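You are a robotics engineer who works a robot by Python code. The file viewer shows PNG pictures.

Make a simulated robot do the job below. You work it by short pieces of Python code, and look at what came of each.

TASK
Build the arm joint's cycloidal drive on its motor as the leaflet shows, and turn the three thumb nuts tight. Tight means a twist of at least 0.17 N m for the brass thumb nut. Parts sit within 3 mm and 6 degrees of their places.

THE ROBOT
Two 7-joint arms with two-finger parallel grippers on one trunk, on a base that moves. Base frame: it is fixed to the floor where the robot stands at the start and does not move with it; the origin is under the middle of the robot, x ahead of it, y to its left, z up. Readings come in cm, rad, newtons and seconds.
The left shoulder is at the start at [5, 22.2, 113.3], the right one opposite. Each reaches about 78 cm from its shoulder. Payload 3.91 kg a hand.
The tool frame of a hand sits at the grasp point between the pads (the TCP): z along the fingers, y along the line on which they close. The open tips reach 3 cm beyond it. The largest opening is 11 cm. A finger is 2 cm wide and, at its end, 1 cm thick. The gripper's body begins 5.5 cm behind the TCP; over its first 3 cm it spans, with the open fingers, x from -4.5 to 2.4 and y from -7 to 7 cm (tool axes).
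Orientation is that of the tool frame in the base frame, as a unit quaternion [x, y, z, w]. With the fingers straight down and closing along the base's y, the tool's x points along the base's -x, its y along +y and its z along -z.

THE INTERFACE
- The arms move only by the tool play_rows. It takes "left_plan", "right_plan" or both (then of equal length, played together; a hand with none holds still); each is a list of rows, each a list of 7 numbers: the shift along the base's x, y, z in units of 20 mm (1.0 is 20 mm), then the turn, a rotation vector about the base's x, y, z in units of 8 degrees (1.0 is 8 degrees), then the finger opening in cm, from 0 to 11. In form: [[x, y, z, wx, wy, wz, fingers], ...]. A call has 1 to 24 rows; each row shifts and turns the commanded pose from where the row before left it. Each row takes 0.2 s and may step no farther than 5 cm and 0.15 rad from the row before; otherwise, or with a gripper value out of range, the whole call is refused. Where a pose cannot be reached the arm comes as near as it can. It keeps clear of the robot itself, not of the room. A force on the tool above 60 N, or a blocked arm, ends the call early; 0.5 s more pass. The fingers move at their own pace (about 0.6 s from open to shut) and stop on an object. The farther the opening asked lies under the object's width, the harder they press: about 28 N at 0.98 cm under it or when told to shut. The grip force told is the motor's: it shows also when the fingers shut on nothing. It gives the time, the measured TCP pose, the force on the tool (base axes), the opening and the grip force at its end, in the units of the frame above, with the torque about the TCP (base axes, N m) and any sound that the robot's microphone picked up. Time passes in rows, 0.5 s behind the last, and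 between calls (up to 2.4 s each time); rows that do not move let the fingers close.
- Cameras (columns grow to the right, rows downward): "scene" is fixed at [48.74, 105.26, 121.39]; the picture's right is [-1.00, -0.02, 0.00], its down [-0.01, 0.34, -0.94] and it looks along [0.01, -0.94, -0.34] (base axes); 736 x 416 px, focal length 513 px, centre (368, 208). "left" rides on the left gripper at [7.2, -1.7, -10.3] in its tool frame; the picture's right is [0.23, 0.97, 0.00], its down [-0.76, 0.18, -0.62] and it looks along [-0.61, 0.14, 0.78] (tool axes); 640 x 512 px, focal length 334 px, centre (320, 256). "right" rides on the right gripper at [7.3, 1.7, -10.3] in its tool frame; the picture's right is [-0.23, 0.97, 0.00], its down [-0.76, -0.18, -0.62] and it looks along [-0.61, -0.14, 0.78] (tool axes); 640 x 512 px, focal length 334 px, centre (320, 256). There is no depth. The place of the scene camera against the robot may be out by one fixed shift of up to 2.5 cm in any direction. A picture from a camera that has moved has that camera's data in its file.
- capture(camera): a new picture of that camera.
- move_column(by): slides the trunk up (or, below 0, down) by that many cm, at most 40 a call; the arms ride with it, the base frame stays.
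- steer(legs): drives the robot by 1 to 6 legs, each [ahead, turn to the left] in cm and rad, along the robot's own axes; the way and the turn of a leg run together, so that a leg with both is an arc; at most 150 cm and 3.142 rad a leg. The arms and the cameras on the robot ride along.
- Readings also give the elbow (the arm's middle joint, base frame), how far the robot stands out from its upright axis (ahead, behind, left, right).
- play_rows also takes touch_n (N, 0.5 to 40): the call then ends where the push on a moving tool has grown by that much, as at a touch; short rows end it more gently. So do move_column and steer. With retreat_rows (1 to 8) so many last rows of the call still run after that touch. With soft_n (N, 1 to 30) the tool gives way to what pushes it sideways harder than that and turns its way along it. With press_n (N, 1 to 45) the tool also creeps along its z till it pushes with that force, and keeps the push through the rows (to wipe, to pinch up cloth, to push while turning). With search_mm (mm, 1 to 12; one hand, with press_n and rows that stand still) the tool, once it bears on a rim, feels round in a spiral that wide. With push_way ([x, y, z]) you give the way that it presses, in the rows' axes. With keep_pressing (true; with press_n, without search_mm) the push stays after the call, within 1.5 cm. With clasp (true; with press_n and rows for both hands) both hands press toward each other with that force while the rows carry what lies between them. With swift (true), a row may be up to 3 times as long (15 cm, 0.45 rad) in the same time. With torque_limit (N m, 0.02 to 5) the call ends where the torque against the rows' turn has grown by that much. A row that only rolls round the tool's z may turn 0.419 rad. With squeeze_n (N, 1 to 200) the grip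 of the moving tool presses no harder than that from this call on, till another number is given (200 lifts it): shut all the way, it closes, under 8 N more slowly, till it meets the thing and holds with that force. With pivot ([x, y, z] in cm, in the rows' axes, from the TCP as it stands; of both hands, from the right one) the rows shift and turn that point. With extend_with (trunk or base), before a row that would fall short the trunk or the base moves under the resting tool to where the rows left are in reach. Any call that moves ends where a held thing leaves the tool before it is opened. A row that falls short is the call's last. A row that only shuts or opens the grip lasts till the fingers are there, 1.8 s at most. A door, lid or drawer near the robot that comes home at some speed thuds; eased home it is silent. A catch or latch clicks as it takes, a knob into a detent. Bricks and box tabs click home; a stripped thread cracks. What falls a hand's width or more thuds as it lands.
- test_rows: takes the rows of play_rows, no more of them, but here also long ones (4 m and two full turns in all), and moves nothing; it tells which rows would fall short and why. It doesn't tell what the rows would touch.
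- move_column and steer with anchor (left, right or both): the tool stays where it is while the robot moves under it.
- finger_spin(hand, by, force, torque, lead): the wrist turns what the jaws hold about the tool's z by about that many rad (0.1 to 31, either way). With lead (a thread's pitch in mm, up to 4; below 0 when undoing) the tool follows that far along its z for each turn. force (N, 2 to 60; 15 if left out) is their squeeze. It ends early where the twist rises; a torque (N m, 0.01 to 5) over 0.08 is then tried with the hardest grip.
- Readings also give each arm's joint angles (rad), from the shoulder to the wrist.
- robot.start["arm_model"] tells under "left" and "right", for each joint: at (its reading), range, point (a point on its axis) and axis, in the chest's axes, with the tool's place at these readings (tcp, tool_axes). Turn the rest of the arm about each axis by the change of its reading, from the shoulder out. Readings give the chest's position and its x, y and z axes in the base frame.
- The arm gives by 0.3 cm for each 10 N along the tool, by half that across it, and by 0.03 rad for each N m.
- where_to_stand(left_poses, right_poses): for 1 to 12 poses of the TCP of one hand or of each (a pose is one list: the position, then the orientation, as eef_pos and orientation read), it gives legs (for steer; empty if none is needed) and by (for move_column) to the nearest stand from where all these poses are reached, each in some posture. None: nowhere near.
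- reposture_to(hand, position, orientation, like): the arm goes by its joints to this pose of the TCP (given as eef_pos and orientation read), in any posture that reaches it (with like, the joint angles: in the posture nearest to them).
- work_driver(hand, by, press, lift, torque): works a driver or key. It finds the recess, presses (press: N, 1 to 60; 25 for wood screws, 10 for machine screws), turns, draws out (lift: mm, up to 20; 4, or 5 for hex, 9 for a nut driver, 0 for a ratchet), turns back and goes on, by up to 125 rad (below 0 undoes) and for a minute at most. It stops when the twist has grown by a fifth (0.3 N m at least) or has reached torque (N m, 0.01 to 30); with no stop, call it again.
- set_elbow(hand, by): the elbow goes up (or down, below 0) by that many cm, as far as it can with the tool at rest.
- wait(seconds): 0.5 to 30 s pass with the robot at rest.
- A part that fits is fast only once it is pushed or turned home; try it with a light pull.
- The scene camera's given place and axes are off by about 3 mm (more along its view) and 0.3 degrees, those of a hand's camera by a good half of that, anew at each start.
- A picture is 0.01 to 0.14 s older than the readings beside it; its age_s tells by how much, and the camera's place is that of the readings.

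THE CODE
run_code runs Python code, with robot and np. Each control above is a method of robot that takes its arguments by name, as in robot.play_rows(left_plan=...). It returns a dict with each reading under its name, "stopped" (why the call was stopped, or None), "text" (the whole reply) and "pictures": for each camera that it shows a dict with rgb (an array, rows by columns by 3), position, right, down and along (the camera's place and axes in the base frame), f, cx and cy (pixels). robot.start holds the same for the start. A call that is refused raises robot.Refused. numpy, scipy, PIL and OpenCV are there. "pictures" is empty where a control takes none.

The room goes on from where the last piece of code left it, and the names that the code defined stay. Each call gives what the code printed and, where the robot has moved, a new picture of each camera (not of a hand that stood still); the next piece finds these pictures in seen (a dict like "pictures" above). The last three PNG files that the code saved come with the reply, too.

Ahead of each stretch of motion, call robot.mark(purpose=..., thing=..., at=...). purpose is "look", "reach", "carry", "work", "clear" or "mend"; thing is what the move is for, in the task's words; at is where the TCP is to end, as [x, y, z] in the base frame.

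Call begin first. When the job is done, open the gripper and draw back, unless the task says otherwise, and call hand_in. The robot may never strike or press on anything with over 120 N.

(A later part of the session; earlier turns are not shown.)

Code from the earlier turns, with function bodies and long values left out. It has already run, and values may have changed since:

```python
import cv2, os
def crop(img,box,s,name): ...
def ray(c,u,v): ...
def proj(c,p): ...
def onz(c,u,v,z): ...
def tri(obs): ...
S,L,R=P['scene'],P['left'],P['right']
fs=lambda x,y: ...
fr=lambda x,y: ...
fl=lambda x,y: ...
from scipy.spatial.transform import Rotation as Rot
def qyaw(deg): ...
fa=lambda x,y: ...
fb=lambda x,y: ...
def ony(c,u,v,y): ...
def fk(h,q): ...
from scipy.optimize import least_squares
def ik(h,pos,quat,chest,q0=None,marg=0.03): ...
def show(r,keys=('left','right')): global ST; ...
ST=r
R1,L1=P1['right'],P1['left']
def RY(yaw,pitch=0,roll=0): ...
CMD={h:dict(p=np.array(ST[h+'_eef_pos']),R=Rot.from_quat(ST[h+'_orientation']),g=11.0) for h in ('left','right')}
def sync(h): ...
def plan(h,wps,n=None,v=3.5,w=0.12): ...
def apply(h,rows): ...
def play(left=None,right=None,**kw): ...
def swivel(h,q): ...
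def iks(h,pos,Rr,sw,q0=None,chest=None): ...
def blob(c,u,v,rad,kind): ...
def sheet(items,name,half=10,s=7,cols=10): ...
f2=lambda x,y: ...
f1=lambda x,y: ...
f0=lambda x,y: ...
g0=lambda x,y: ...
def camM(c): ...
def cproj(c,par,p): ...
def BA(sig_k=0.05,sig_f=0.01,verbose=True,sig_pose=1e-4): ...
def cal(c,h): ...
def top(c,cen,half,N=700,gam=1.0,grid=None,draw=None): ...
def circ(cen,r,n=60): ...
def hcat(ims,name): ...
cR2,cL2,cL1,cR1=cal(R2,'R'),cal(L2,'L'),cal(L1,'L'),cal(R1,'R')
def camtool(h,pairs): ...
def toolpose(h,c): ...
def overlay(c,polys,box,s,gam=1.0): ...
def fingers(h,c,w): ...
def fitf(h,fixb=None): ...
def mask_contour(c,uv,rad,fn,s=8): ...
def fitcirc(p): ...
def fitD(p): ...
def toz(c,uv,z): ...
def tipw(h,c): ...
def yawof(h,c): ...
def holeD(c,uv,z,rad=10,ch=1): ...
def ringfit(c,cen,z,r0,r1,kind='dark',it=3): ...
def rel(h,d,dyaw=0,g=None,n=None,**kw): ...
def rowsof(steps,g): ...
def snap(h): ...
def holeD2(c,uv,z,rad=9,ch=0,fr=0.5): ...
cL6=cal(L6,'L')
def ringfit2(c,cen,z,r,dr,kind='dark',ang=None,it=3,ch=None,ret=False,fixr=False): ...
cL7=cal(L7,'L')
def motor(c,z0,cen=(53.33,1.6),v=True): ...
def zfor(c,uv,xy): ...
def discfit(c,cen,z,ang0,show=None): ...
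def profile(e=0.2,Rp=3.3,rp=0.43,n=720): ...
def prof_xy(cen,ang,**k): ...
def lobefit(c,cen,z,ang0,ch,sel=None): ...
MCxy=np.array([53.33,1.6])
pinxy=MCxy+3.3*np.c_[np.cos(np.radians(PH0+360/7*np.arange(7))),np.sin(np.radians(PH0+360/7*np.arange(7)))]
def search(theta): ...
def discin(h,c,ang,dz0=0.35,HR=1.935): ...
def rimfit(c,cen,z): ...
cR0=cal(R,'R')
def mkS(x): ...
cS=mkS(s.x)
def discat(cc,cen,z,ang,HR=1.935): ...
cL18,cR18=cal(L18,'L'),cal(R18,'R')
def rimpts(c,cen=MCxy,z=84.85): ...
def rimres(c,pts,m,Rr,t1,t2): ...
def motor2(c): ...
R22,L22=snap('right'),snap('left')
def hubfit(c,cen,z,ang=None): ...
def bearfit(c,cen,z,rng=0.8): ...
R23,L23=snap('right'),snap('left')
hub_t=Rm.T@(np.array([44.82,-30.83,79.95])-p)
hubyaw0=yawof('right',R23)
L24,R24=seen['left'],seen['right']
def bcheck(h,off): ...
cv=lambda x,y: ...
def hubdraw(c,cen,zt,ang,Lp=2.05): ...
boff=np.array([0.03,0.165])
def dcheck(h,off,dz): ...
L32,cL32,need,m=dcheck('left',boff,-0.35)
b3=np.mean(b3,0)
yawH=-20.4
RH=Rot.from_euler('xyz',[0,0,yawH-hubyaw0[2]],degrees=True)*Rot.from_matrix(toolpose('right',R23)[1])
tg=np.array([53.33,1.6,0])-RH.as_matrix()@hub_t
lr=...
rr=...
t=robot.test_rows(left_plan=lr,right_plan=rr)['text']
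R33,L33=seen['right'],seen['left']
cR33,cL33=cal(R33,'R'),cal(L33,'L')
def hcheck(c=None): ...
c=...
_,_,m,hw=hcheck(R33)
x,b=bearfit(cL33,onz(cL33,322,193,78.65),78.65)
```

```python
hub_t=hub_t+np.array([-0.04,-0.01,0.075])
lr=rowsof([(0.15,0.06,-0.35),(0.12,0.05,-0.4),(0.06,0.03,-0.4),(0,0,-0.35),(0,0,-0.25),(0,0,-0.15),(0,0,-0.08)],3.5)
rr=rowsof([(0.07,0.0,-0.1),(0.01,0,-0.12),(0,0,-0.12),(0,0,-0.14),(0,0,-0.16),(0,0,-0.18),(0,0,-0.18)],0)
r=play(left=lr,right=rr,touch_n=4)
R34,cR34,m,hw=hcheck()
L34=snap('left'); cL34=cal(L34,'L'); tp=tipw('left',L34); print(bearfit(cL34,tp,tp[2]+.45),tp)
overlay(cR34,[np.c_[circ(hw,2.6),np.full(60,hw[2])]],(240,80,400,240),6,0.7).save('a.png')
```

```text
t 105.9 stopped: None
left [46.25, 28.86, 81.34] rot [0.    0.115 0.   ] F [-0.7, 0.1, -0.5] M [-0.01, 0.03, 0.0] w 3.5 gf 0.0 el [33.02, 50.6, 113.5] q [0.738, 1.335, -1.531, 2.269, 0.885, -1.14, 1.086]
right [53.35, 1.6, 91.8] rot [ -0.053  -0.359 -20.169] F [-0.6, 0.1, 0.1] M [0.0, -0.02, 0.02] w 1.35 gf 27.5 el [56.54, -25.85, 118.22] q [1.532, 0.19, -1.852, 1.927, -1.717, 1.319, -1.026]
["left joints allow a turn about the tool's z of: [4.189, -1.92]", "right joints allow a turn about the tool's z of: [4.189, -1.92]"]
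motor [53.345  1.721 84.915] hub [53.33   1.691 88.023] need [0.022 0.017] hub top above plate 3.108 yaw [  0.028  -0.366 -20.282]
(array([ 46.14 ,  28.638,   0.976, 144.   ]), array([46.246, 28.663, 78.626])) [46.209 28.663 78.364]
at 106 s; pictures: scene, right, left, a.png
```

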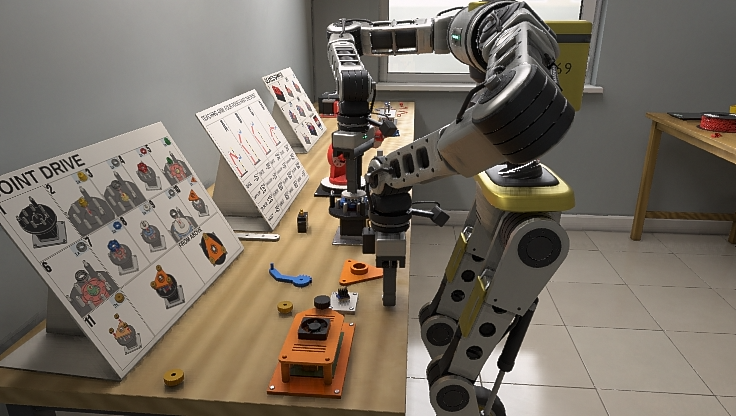

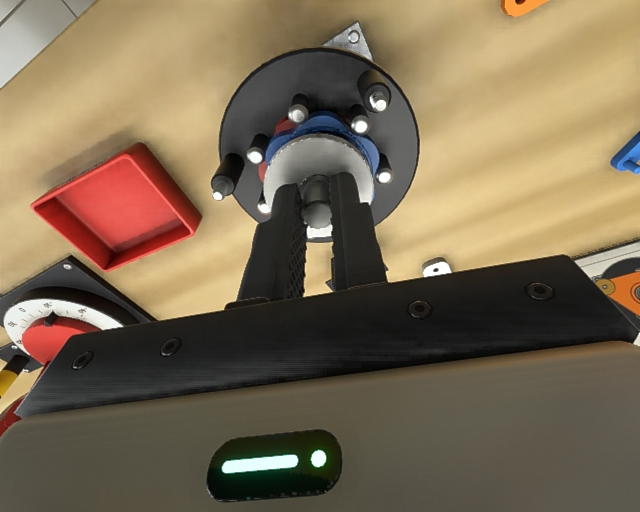

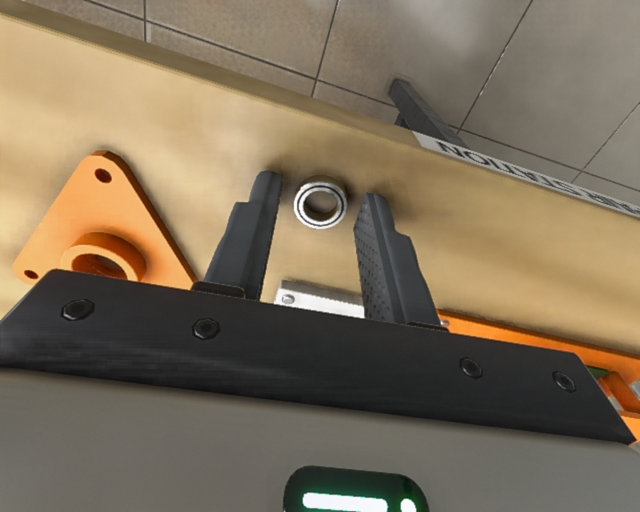

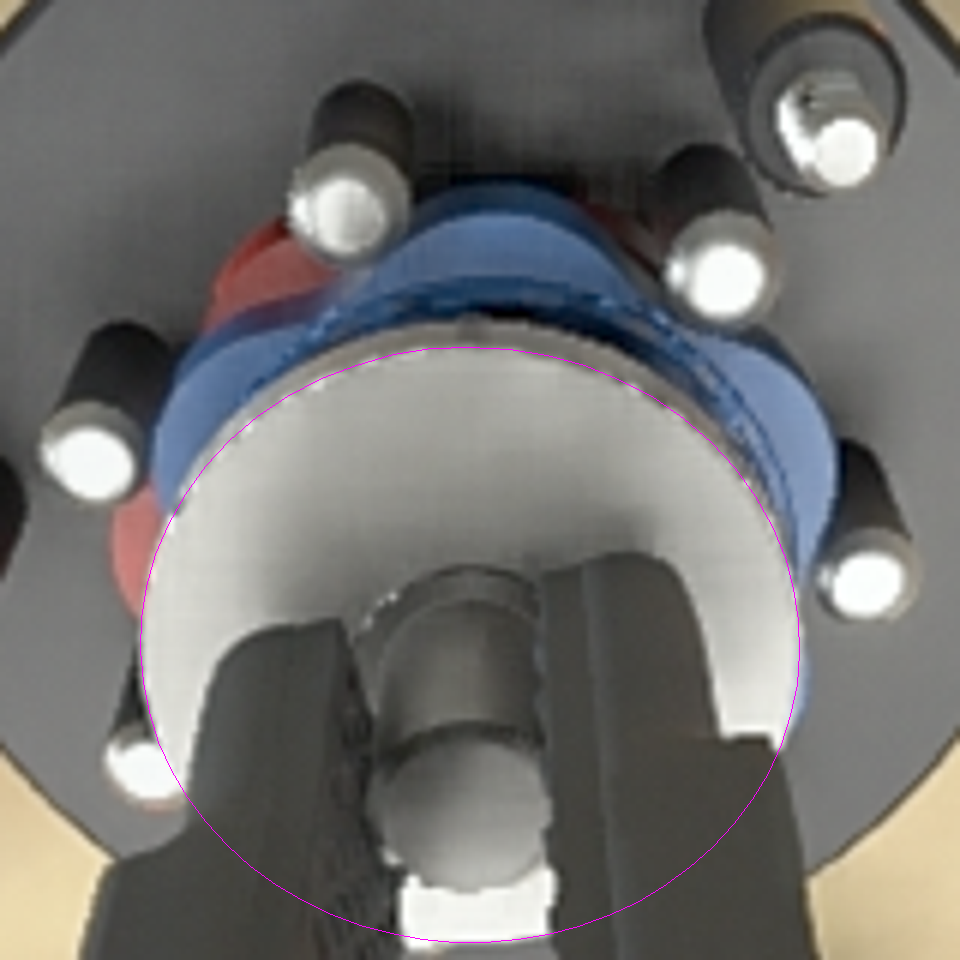

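```python
r=play(right=rowsof([(0,0,0)]*7,0),press_n=6)
R35,cR35,m,hw=hcheck()
overlay(cR35,[np.c_[circ(hw,2.6),np.full(60,hw[2])]],(240,80,400,240),6,0.7).save('a.png')
overlay(dict(cS,rgb=snap('scene')['rgb']),[],(325,170,385,225),16).save('b.png')
```

```text
t 107.7 stopped: None
right [53.33, 1.72, 90.91] rot [  0.06   -0.339 -20.169] F [0.0, 1.0, 5.2] M [-0.02, 0.06, 0.02] w 1.35 gf 27.9 el [56.55, -25.8, 117.93] q [1.515, 0.188, -1.866, 1.916, -1.737, 1.307, -1.03]
["right joints allow a turn about the tool's z of: [4.363, -1.92]"]
motor [53.316  1.582 84.861] hub [53.326  1.556 87.099] need [-0.001  0.013] hub top above plate 2.238 yaw [  0.104  -0.354 -20.398]
at 108 s; pictures: scene, right, a.png, b.png
```

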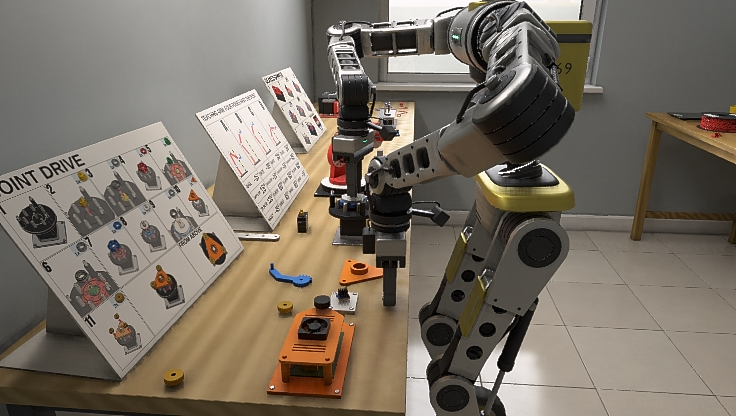

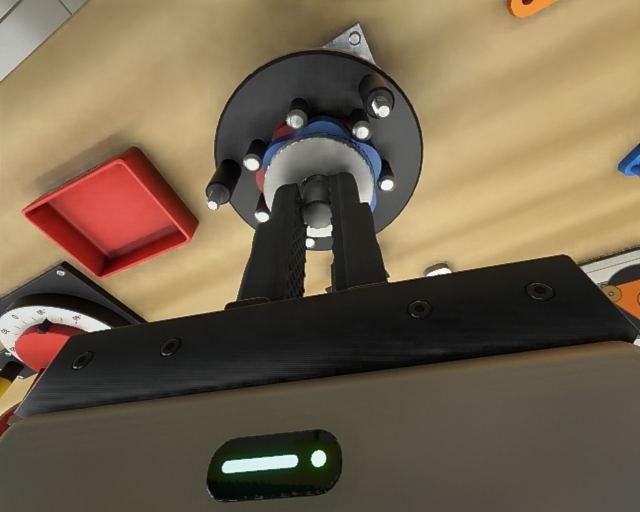

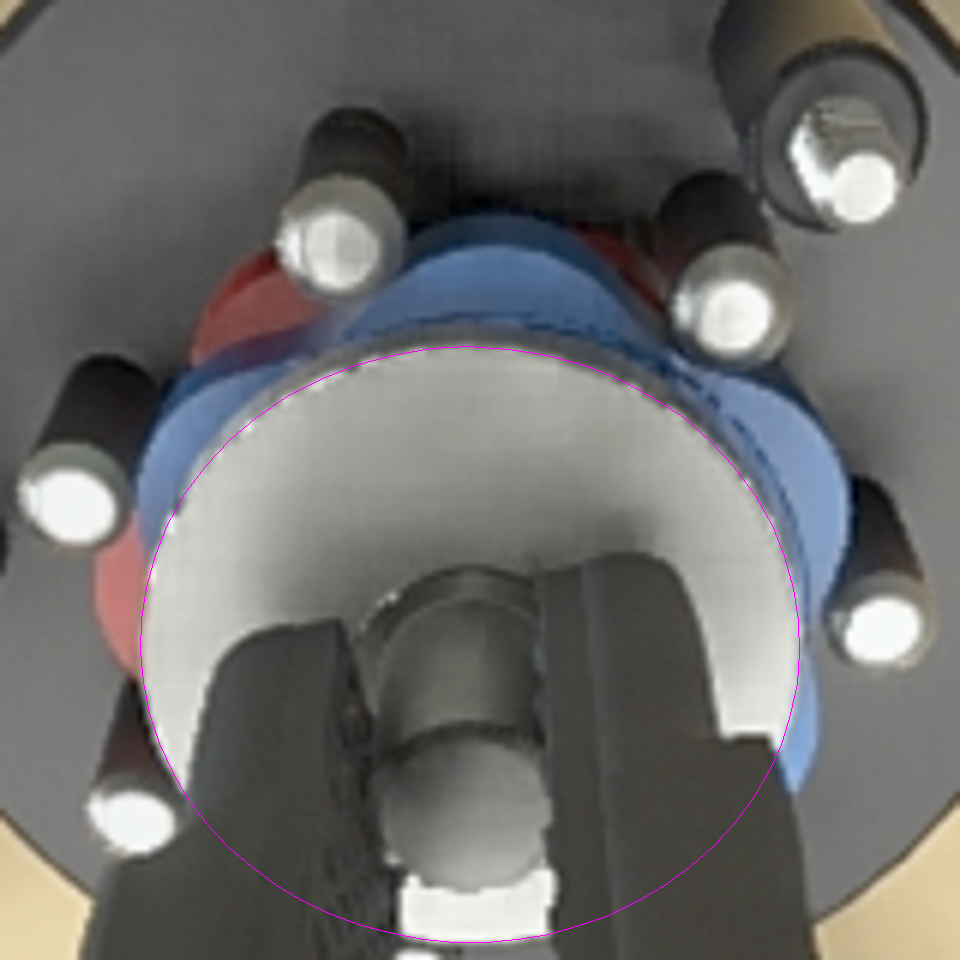

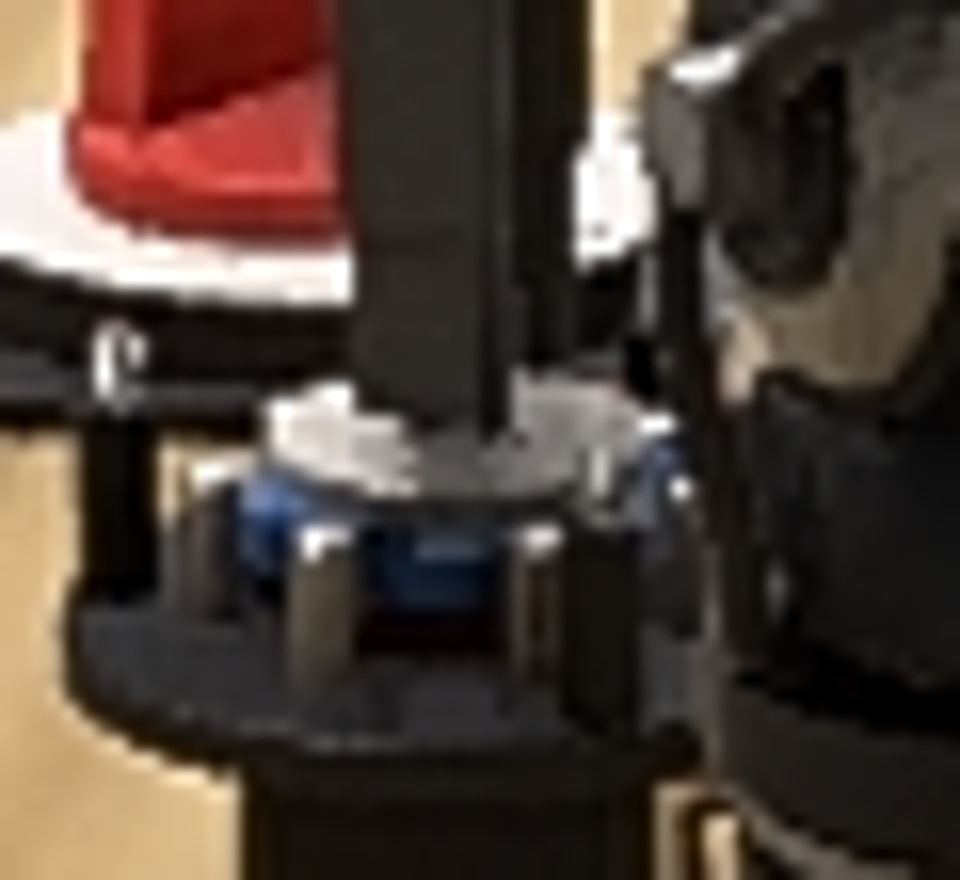

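```python
cS=dict(cS,cx=367.5,cy=207.5)
overlay(S,[],(130,60,330,270),6,.8).save('a.png')
overlay(R1,[],(0,160,420,380),3,.8).save('b.png')
hcat([overlay(L1,[],(0,90,160,270),4,1),overlay(S,[],(0,290,180,400),4,.6)],'c.png')
```

```text
at 108 s; pictures: a.png, b.png, c.png
```

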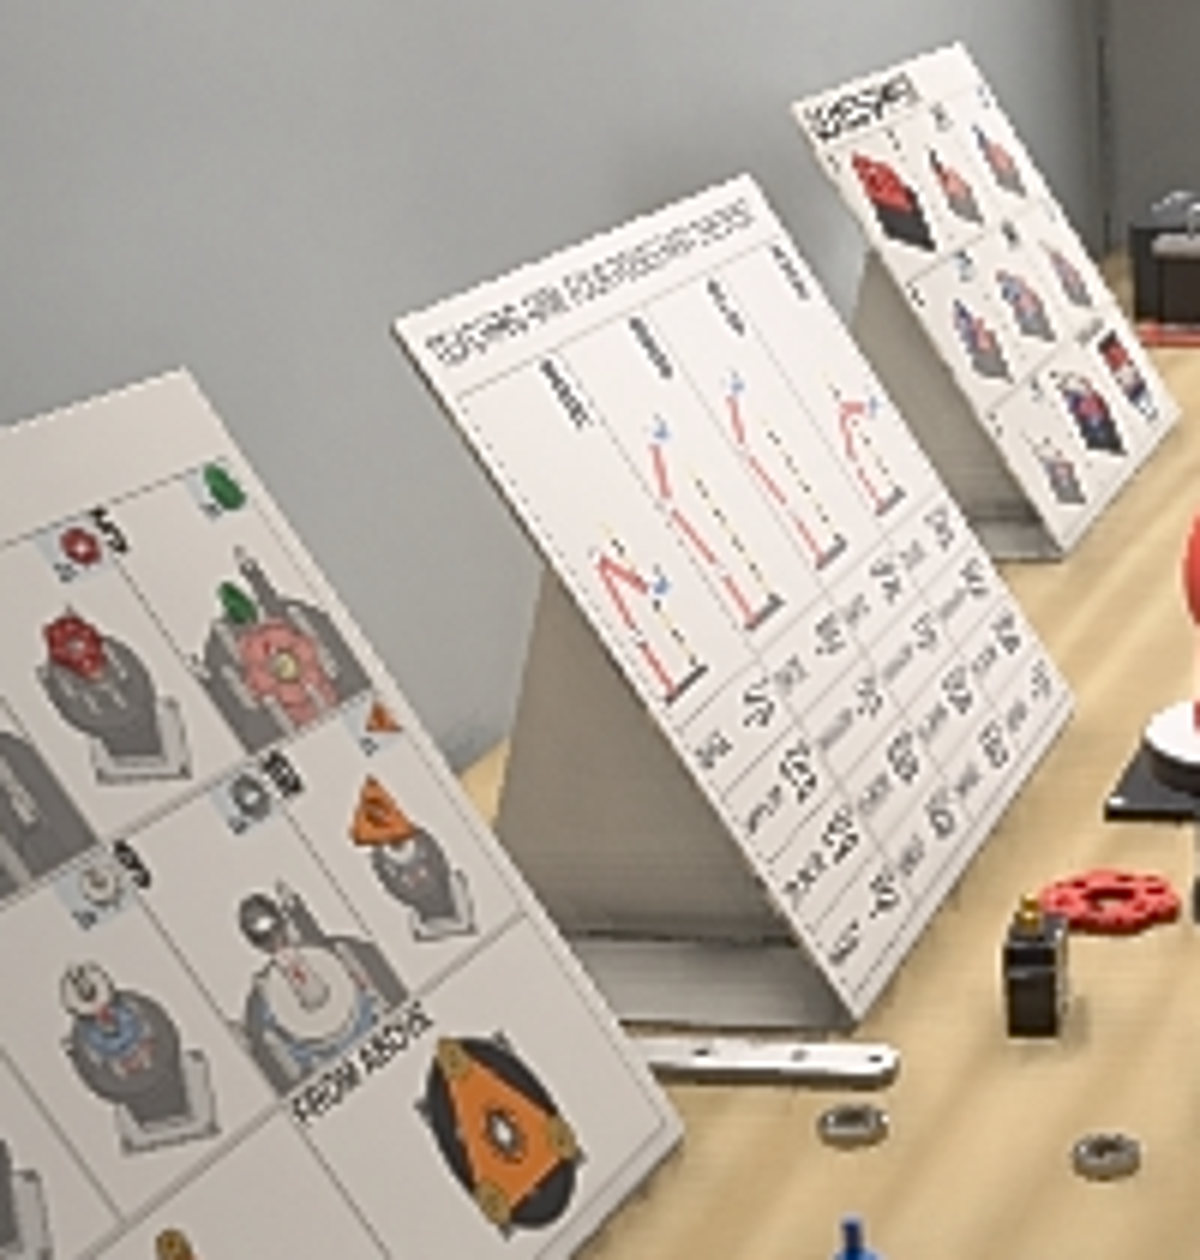

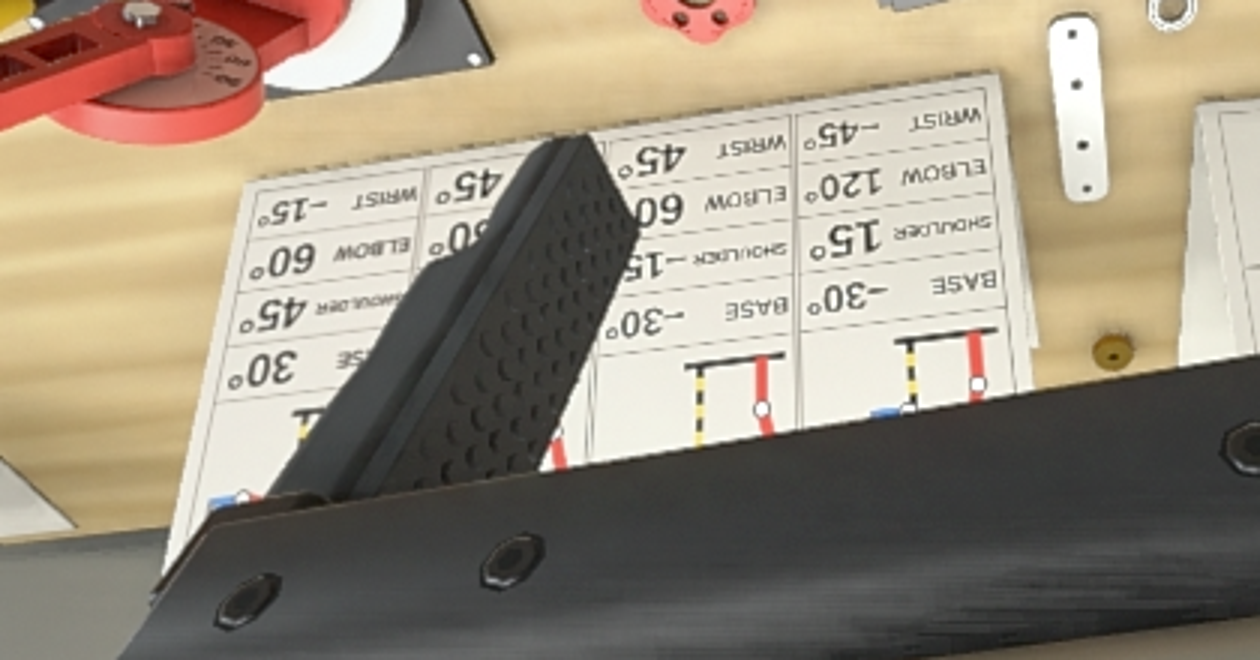

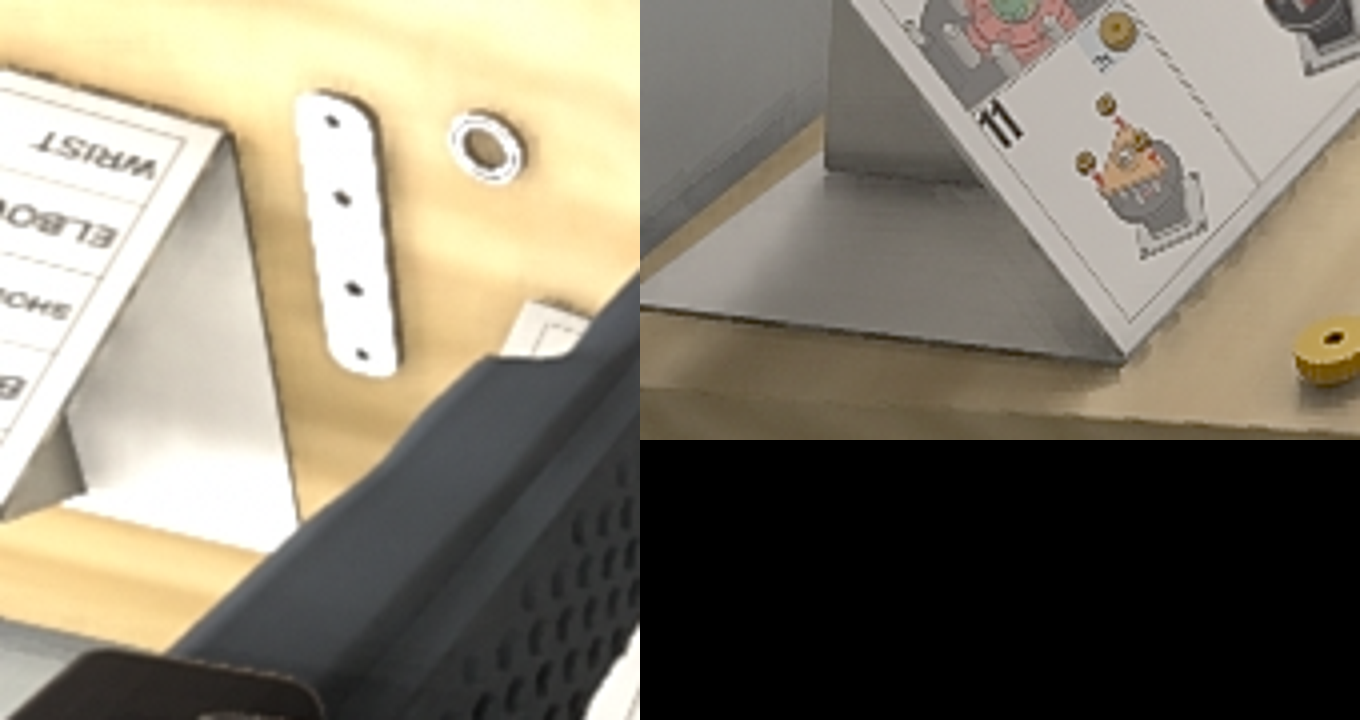

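```python
sa=lambda x,y:(130+x/6-.5,60+y/6-.5); rb=lambda x,y:(x/3-.5,160+y/3-.5); lc=lambda x,y:(x/4-.5,90+y/4-.5)
A1=onz(cR1,*rb(1199,103),78.1); A1b=onz(cL1,*lc(527,302),78.2); A1s=onz(cS,*sa(683,1135),78.1); A1f=onz(cL1,377,245,78.2); A1fs=onz(cS,121,379,78.0)
print('L1 bottom near gap',A1,A1b,A1s,'far',A1f,A1fs)
A2=onz(cR1,*rb(998,74),78.1); A2b=onz(cL1,*lc(228,131),78.2); A2f=onz(cR1,*rb(246,184),78.1); print('L2 bottom',A2,A2b,A2f)
print('L2 base back corner',onz(cR1,*rb(1038,347),78.1),onz(cL1,*lc(302,555),78.2),onz(cL1,*lc(85,493),78.2))
print('L1 base side',onz(cR1,*rb(1178,365),78.1), 'table back',onz(cR1,*rb(80,533),77.95),onz(cL1,*lc(0,615),78.1),onz(cS,*sa(480,757),77.95))
def side(c,uv,A,B):
    n=(B-A); n[2]=0; o,d=ray(c,*uv); return o+d*((A-o)@n)/(d@n)
T1=side(cS,sa(184,367),A1,A1f); T2=side(cS,sa(392,324),A2,A2f); T2f=side(cS,sa(748,175),A2f,A2); print('tops',T1,T2,T2f)
for A,T in ((A1,T1),(A2,T2)): d=T-A; print(np.linalg.norm(d),np.degrees(np.arctan2(d[2],np.hypot(*d[:2]))),np.degrees(np.arctan2(d[1],d[0])))
N3=onz(cR1,370.5,277.5,78.75); print('nut3',N3)
```

```text
L1 bottom near gap [75.882  9.43  78.1  ] [76.006  9.199 78.2  ] [75.975  9.236 78.1  ] far [81.834 50.809 78.2  ] [82.214 50.448 78.   ]
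L2 bottom [71.825 -0.5   78.1  ] [71.745 -0.363 78.2  ] [ 68.723 -42.584  78.1  ]
L2 base back corner [90.804 -1.938 78.1  ] [90.484 -1.695 78.2  ] [89.208 -9.949 78.2  ]
L1 base side [94.39   6.514 78.1  ] table back [ 92.747 -75.166  77.95 ] [ 97.229 -15.81   78.1  ] [ 96.3   -33.858  77.95 ]
tops [ 90.522   7.324 104.375] [ 86.747  -1.6   104.25 ] [ 83.674 -43.686 104.162]
30.151895111897264 60.62295824565041 -8.185693476407852
30.12807386494462 60.22233328662423 -4.215154948745765
nut3 [91.884  2.595 78.75 ]
at 108 s; pictures: none, as the robot has not moved
```

```python
robot.mark(purpose='clear',thing='output hub (the left hand grips the third bearing)',at=[50,-18,112])
r=play(left=rowsof([(0.03,0,-0.2)],3.3)+rowsof([(0,0,0)],0),right=rowsof([(0,0,0.1),(0,0,0.05)],2.6))
L36=snap('left'); cL36=cal(L36,'L'); tp=tipw('left',L36); x,b=bearfit(cL36,tp,tp[2]+.45); print(x,b,tp)
p,Rm=toolpose('left',L36); bear_t=Rm.T@(b-p); bdz=b[2]-tp[2]; print(bear_t,bdz)
assert 2.1<ST['left_gripper_width']<2.45 and bdz>0.3
CMD['left']['p']=0.5*(p+np.array(ST['left_eef_pos']))
yawP=0; tg=np.array([53.38,1.6,0])-RY(yawP).as_matrix()@bear_t
robot.mark(purpose='carry',thing='third bearing',at=[tg[0],tg[1],90.5])
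c=CMD['right']['p']; rr=plan('right',[(c+[0,-.2,3.5],RY(-20),2.8),([52.5,-7,102],RY(-15),3),([50,-18,112],RY(-10),3)],n=12)
c=CMD['left']['p']; lr=plan('left',[(c+[.3,-.5,3.5],RY(0),0),([49.5,21,91],RY(0),0),([tg[0]-.3,tg[1]+2.5,94.8],RY(yawP),0),([tg[0],tg[1],94],RY(yawP),0),([tg[0],tg[1],92.7],RY(yawP),0)],n=14)
t=robot.test_rows(left_plan=lr,right_plan=rr+[[0]*6+[3]]*2)['text']; print(t)
if t.startswith('every'): r=play(left=lr,right=rr)
```

```text
t 108.4 stopped: None
left [46.3, 28.79, 81.14] rot [-0.115  0.115 -0.   ] F [-0.1, 1.1, 1.2] M [0.03, -0.01, 0.01] w 2.27 gf 27.5 el [33.0, 50.47, 113.52] q [0.735, 1.333, -1.532, 2.264, 0.88, -1.134, 1.086]
right [53.29, 1.64, 90.84] rot [ -0.053  -0.359 -20.169] F [0.1, 0.7, -0.3] M [0.01, 0.02, -0.01] w 2.62 gf 0.0 el [56.55, -25.8, 117.93] q [1.513, 0.187, -1.868, 1.915, -1.738, 1.306, -1.028]
["left joints allow a turn about the tool's z of: [4.189, -1.92]", "right joints allow a turn about the tool's z of: [4.363, -1.92]"]
[ 46.325  28.655   0.991 144.   ] [46.317 28.653 78.57 ] [46.283 28.674 78.106]
[-0.051 -0.108  2.496] 0.4641261133241983
every row is in reach
t 111.6 stopped: None
left [53.44, 1.85, 92.53] rot [-0.115  0.115 -0.   ] F [0.4, 0.7, 0.0] M [0.01, 0.0, -0.01] w 2.29 gf 28.1 el [53.34, 30.41, 108.49] q [1.171, 0.346, -1.461, 2.026, 1.22, -1.707, 1.637]
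right [50.04, -18.18, 111.81] rot [  0.01   -0.114 -10.327] F [-0.1, -0.2, 0.5] M [0.01, -0.01, 0.01] w 3.07 gf 0.2 el [43.92, -46.28, 126.5] q [1.962, 0.986, -1.491, 2.36, -1.129, 1.698, -1.552]
["left joints allow a turn about the tool's z of: [4.712, -1.396]", "right joints allow a turn about the tool's z of: [4.712, -1.571]"]
at 112 s; pictures: scene, right, left
```

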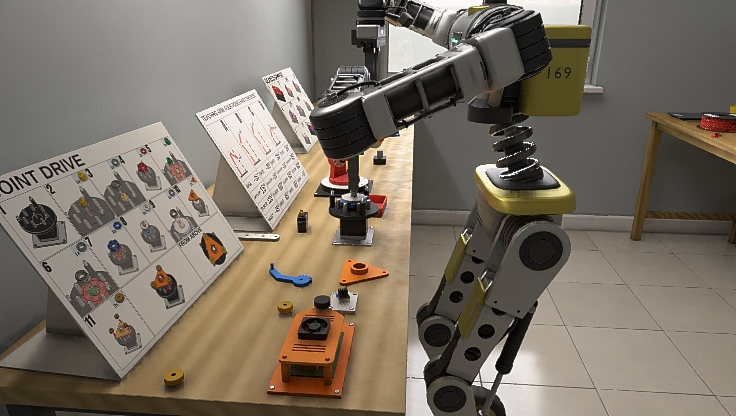

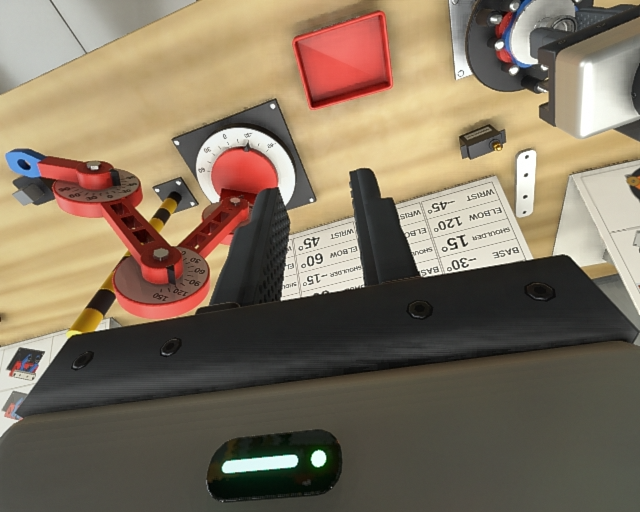

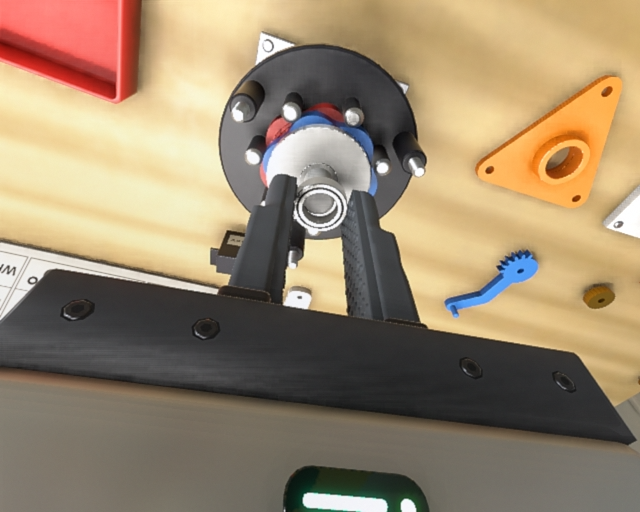

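```python
R37=seen['right']; cR37=cal(R37,'R')
L37,cL37,need=bcheck('left',np.array([0.,0.])); m=motor2(cL37)
x=ringfit2(cL37,m,m[2]+2.24,2.6,0.15,'down',ch=[1,0,0],ang=[(110,275)],fixr=False); x2=ringfit2(cL37,m,m[2]+2.24,2.6,0.15,'down',ch=[1,0,0],ang=[(110,275)],fixr=True); print('hub',x,x2,x2[:2]-m[:2])
overlay(cL37,[np.c_[circ(m,2.6),np.full(60,m[2]+2.24)],np.c_[circ(m,.72),np.full(60,m[2]+4.32)]],(250,110,390,250),7,1).save('a.png')
```

```text
motor [53.373  1.471 85.022] bearing [ 53.428   1.587   0.987 144.   ] need [-0.055 -0.116] top above plate 4.978
hub [53.394  1.501  2.599 42.   ] [53.395  1.501  2.6   43.   ] [0.023 0.031]
at 112 s; pictures: a.png
```

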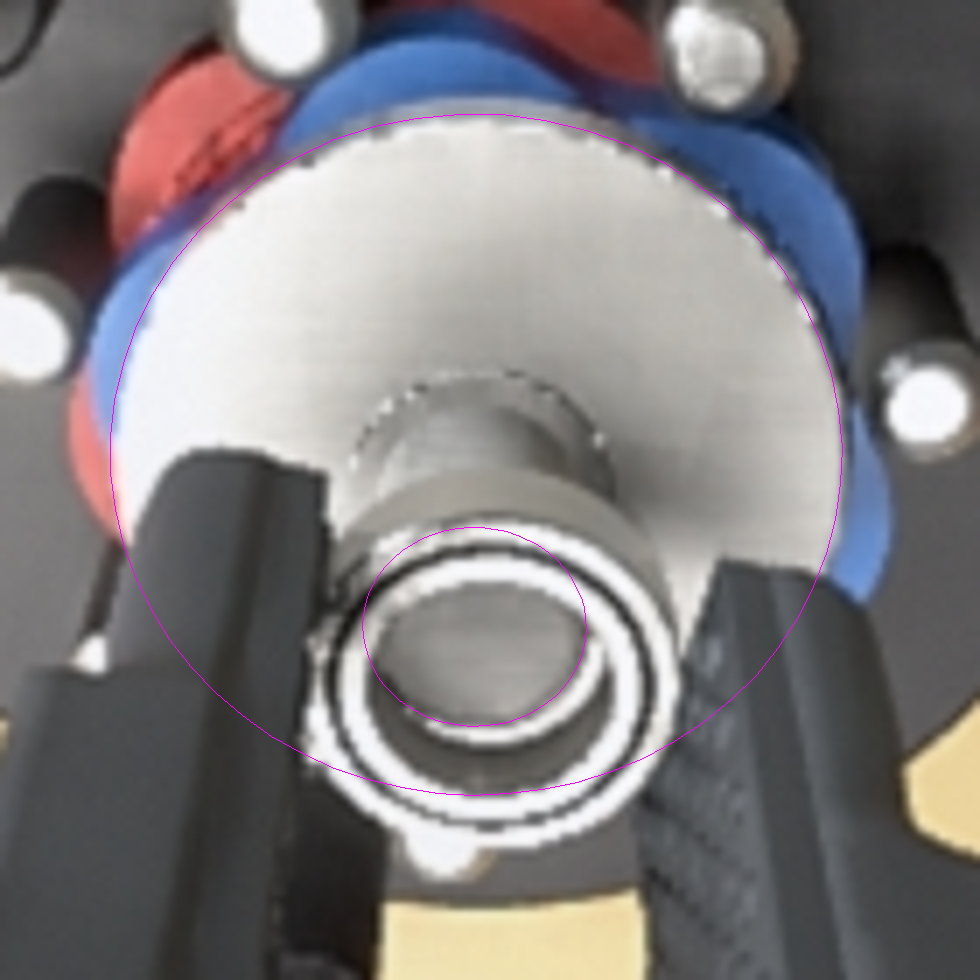

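```python
r=play(left=rowsof([(-0.04,-0.09,0)],0))
L38,cL38,need=bcheck('left',np.array([0.02,0.03]))
if np.hypot(*need)<0.07:
    r=play(left=rowsof([(0,0,0)]*9,0),press_n=7)
    L39,cL39,need=bcheck('left',np.array([0.02,0.03]))
    overlay(L39,[],(250,120,390,260),7,1).save('a.png')
```

```text
t 112.1 stopped: None
left [53.57, 1.57, 92.61] rot [-0.115  0.115 -0.   ] F [-1.6, -0.2, -0.3] M [0.0, 0.03, -0.01] w 2.29 gf 27.7 el [53.68, 30.23, 108.13] q [1.173, 0.34, -1.457, 2.025, 1.222, -1.709, 1.639]
["left joints allow a turn about the tool's z of: [4.712, -1.396]"]
motor [53.375  1.5   85.076] bearing [ 53.447   1.507   0.988 144.   ] need [-0.052  0.024] top above plate 5.057
t 114.2 stopped: None
left [53.43, 1.71, 90.61] rot [0. 0. 0.] F [-0.9, 0.2, 4.7] M [0.04, 0.07, 0.03] w 2.29 gf 28.2 el [53.1, 30.26, 107.42] q [1.138, 0.347, -1.491, 2.004, 1.173, -1.674, 1.62]
["left joints allow a turn about the tool's z of: [4.712, -1.571]"]
motor [53.333  1.619 85.122] bearing [ 53.393   1.674   0.987 109.   ] need [-0.04  -0.025] top above plate 3.049
at 114 s; pictures: scene, left, a.png
```

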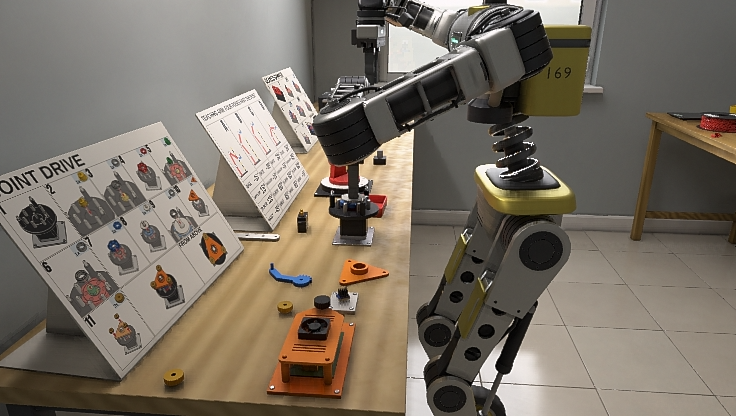

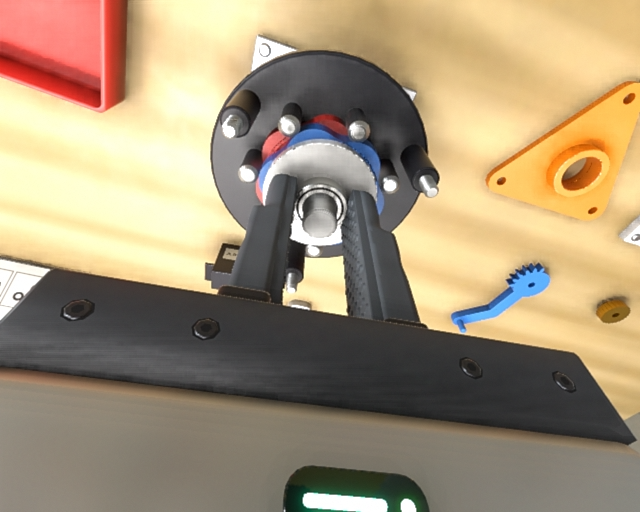

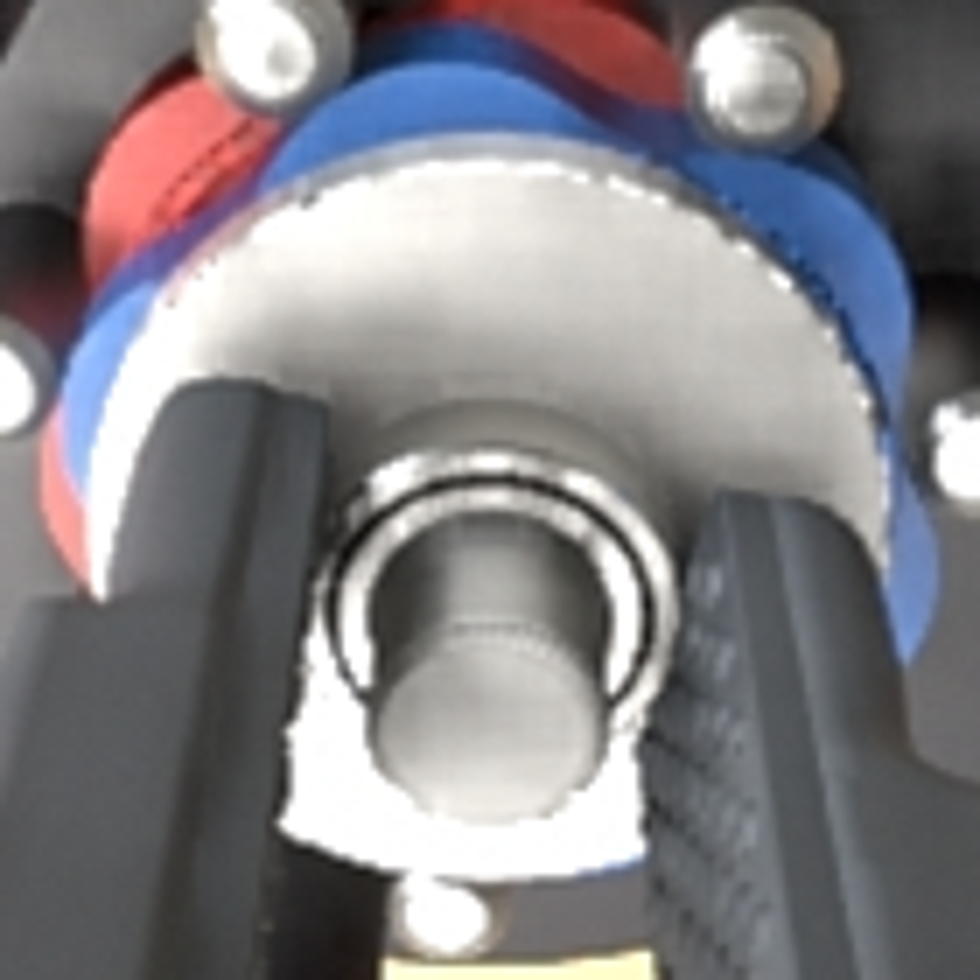

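```python
def coverfit(c,cen,z,ang0,HRc=4.7,ks=(0,1,2),rng=0.6):
    g=c['rgb'].astype(np.float32)[...,0]; pts=[]
    for k in ks:
        a=np.radians(ang0+120*k); q=np.array(cen[:2])+HRc*np.array([np.cos(a),np.sin(a)])
        t=np.radians(np.arange(0,360,15)); xs=np.arange(-rng,rng+.01,0.04); C=np.array([(q[0]+u,q[1]+v) for u in xs for v in xs])
        def samp(r):
            Pw=np.stack([C[:,:1]+r*np.cos(t),C[:,1:]+r*np.sin(t),np.full((len(C),len(t)),z)],-1); uv=proj(c,Pw).astype(np.float32); return cv2.remap(g,uv[...,0],uv[...,1],cv2.INTER_LINEAR)
        sc=np.clip(samp(0.42)-samp(0.24),-20,50).mean(1); x=ringfit2(c,C[sc.argmax()],z,0.33,0.1,'up',ch=[1,0,0],it=2); pts.append((k,*x))
    pts=np.array(pts)
    f=lambda x:np.r_[x[0]+x[2]*np.cos(x[3]+np.radians(120*pts[:,0]))-pts[:,1],x[1]+x[2]*np.sin(x[3]+np.radians(120*pts[:,0]))-pts[:,2]]
    s=least_squares(f,[*cen[:2],HRc,np.radians(ang0)]); return s.x[:2],s.x[2],np.degrees(s.x[3]),s.fun.std(),pts[:,3:]
for nm,c in (('L6',cL6),('L7',cL7),('L18',cL18),('L37',cL37),('L39',cL39)):
    m=motor2(c); z=m[2]-6.55; print(nm,m,coverfit(c,[51.6,19.35],z,55.9))
m=motor2(cL37); z=m[2]-6.55; cf=coverfit(cL37,[51.6,19.35],z,55.9)
hcat([top(cL37,[*cf[0],z],6,grid=1),top(cL37,[*cf[0],z+0.9],2.5,grid=.5,draw=[circ(cf[0],1.23),circ(cf[0],1.55)])],'a.png')
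# stud tops
m=motor2(cR2); print(m)
st2=[(160+1250/6-.5,153/6-.5),(160+852/6-.5,1184/6-.5),(160+89/6-.5,380/6-.5)]
for dz in (3.4,3.6):
    q=toz(cR2,st2,m[2]+dz)[:,:2]-m[:2]; print(dz,np.hypot(*q.T),np.degrees(np.arctan2(q[:,1],q[:,0])),q.mean(0))
m=motor2(cL39)
overlay(cL39,[np.c_[circ(m[:2]+4.7*np.array([np.cos(a),np.sin(a)]),r),np.full(60,m[2]+dz)] for a in np.radians([-4.1,115.9,235.9]) for r,dz in ((.22,3.55),(.55,2.5))],(200,70,460,310),5,.7).save('b.png')
```

```text
L6 [53.332  1.586 85.04 ] (array([51.49 , 19.447]), np.float64(4.735516912323949), np.float64(55.78054466336796), np.float64(0.0070387411529452895), array([[  0.298, 129.   ],
       [  0.313, 134.   ],
       [  0.306, 118.   ]]))
L7 [53.523  1.592 85.054] (array([51.765, 19.46 ]), np.float64(4.730607963533312), np.float64(55.59127733131603), np.float64(0.008265052408963313), array([[  0.297, 124.   ],
       [  0.306, 135.   ],
       [  0.3  , 122.   ]]))
L18 [53.379  1.575 85.212] (array([51.668, 19.419]), np.float64(4.732125765712317), np.float64(55.56435769650535), np.float64(0.002899690448610446), array([[  0.311, 130.   ],
       [  0.317, 139.   ],
       [  0.315, 122.   ]]))
L37 [53.373  1.471 85.022] (array([51.651, 19.322]), np.float64(4.735364651767511), np.float64(55.5491001713114), np.float64(0.007659244415393242), array([[  0.311, 133.   ],
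       [  0.323, 140.   ],
       [  0.31 , 136.   ]]))
L39 [53.333  1.619 85.122] (array([51.595, 19.498]), np.float64(4.742935918809717), np.float64(55.64954489945731), np.float64(0.006040568571432658), array([[  0.291, 138.   ],
       [  0.311, 139.   ],
       [  0.299, 140.   ]]))
[53.302  1.625 84.906]
3.4 [4.716 4.799 4.743] [ 115.776   -4.316 -123.534] [ 0.038 -0.023]
3.6 [4.706 4.694 4.682] [ 116.082   -3.959 -124.2  ] [-0.006  0.01 ]
at 114 s; pictures: a.png, b.png
```

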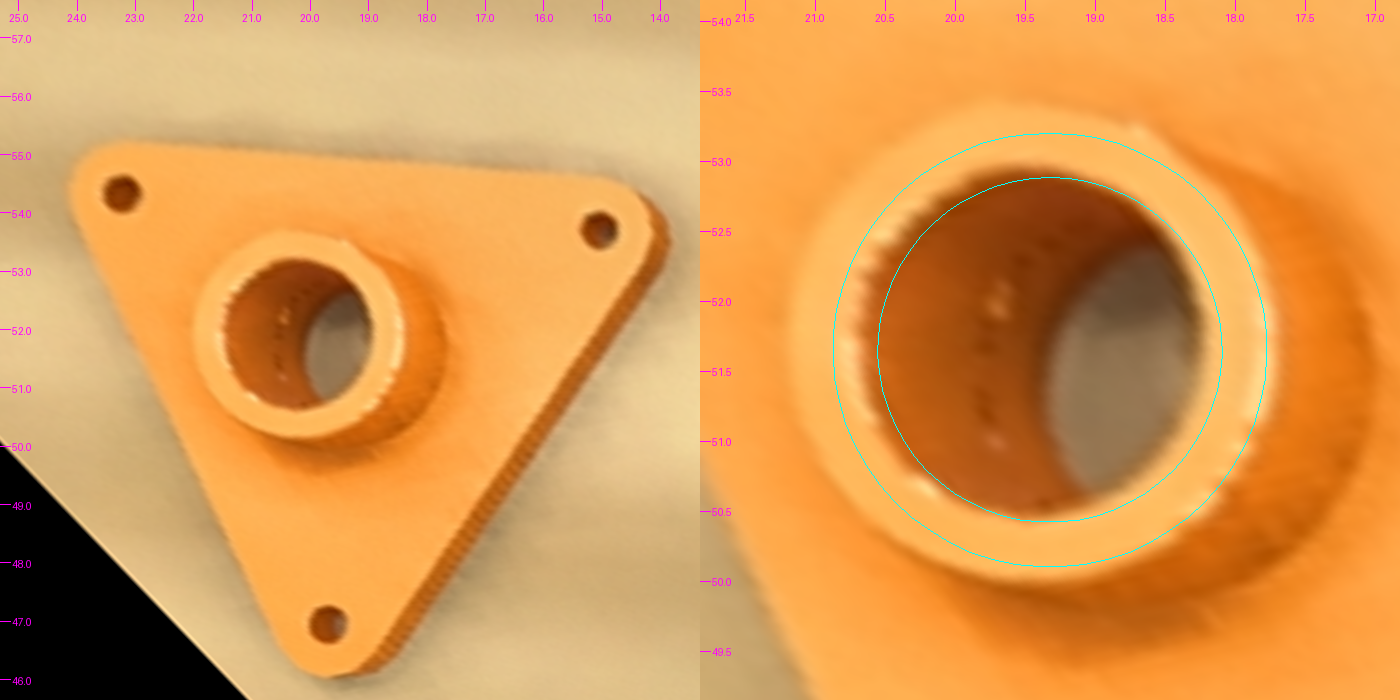

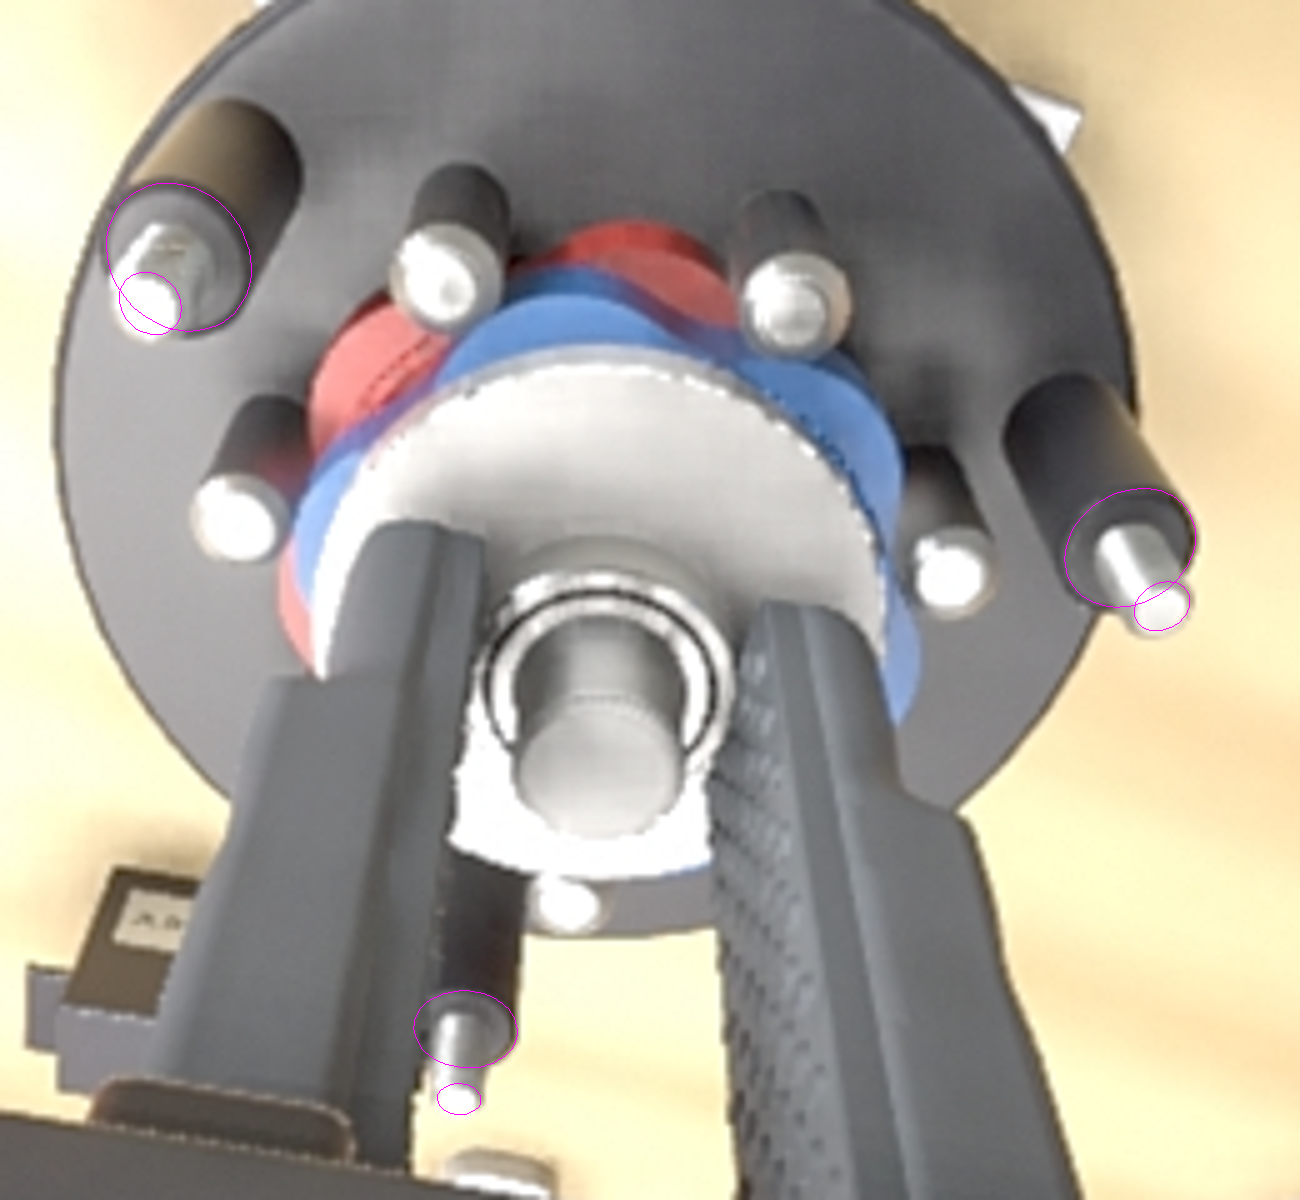

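```python
robot.mark(purpose='reach',thing='orange cover',at=[51.6,19.4,81.8])
c=CMD['left']['p'].copy(); l0=rowsof([(0,0,0.2)],3.1); sv=dict(CMD['left']); apply('left',l0)
lr=l0+plan('left',[(c+[0,0.1,2.6],RY(1),3.3),([52.8,8,94],RY(14),4.5),([51.7,17.5,89],RY(32),5),([51.5,19.45,83.8],RY(35),5)],n=10); CMD['left']=sv
r=play(left=lr)
L40=snap('left'); cL40=cal(L40,'L')
def coverin(c,cen,z,ang,ks=(0,1,2)):
    cen=np.array(cen[:2],float)
    for i in range(2):
        a=coverfit(c,cen,z,ang,ks=ks,rng=0.6 if i==0 else 0.15); k=4.7/a[1]; o=c['position']; z=o[2]-(o[2]-z)*k; cen=o[:2]+(a[0]-o[:2])*k; ang=a[2]
    print('cover',a); return np.r_[cen,z],ang
top(cL40,[51.62,19.38,78.6],6,N=900,grid=1).save('a.png'); print(tipw('left',L40),yawof('left',L40))
```

```text
t 116.8 stopped: None
left [51.45, 19.47, 83.38] rot [ 0.54   0.19  34.914] F [0.2, -0.1, -0.9] M [0.0, 0.0, 0.0] w 4.96 gf 0.0 el [41.3, 45.83, 107.64] q [0.88, 0.981, -1.463, 2.211, 0.988, -1.435, 1.862]
["left joints allow a turn about the tool's z of: [5.236, -1.222]"]
[51.546 19.501 80.402] [ 0.426  0.078 34.991]
at 117 s; pictures: scene, left, a.png
```

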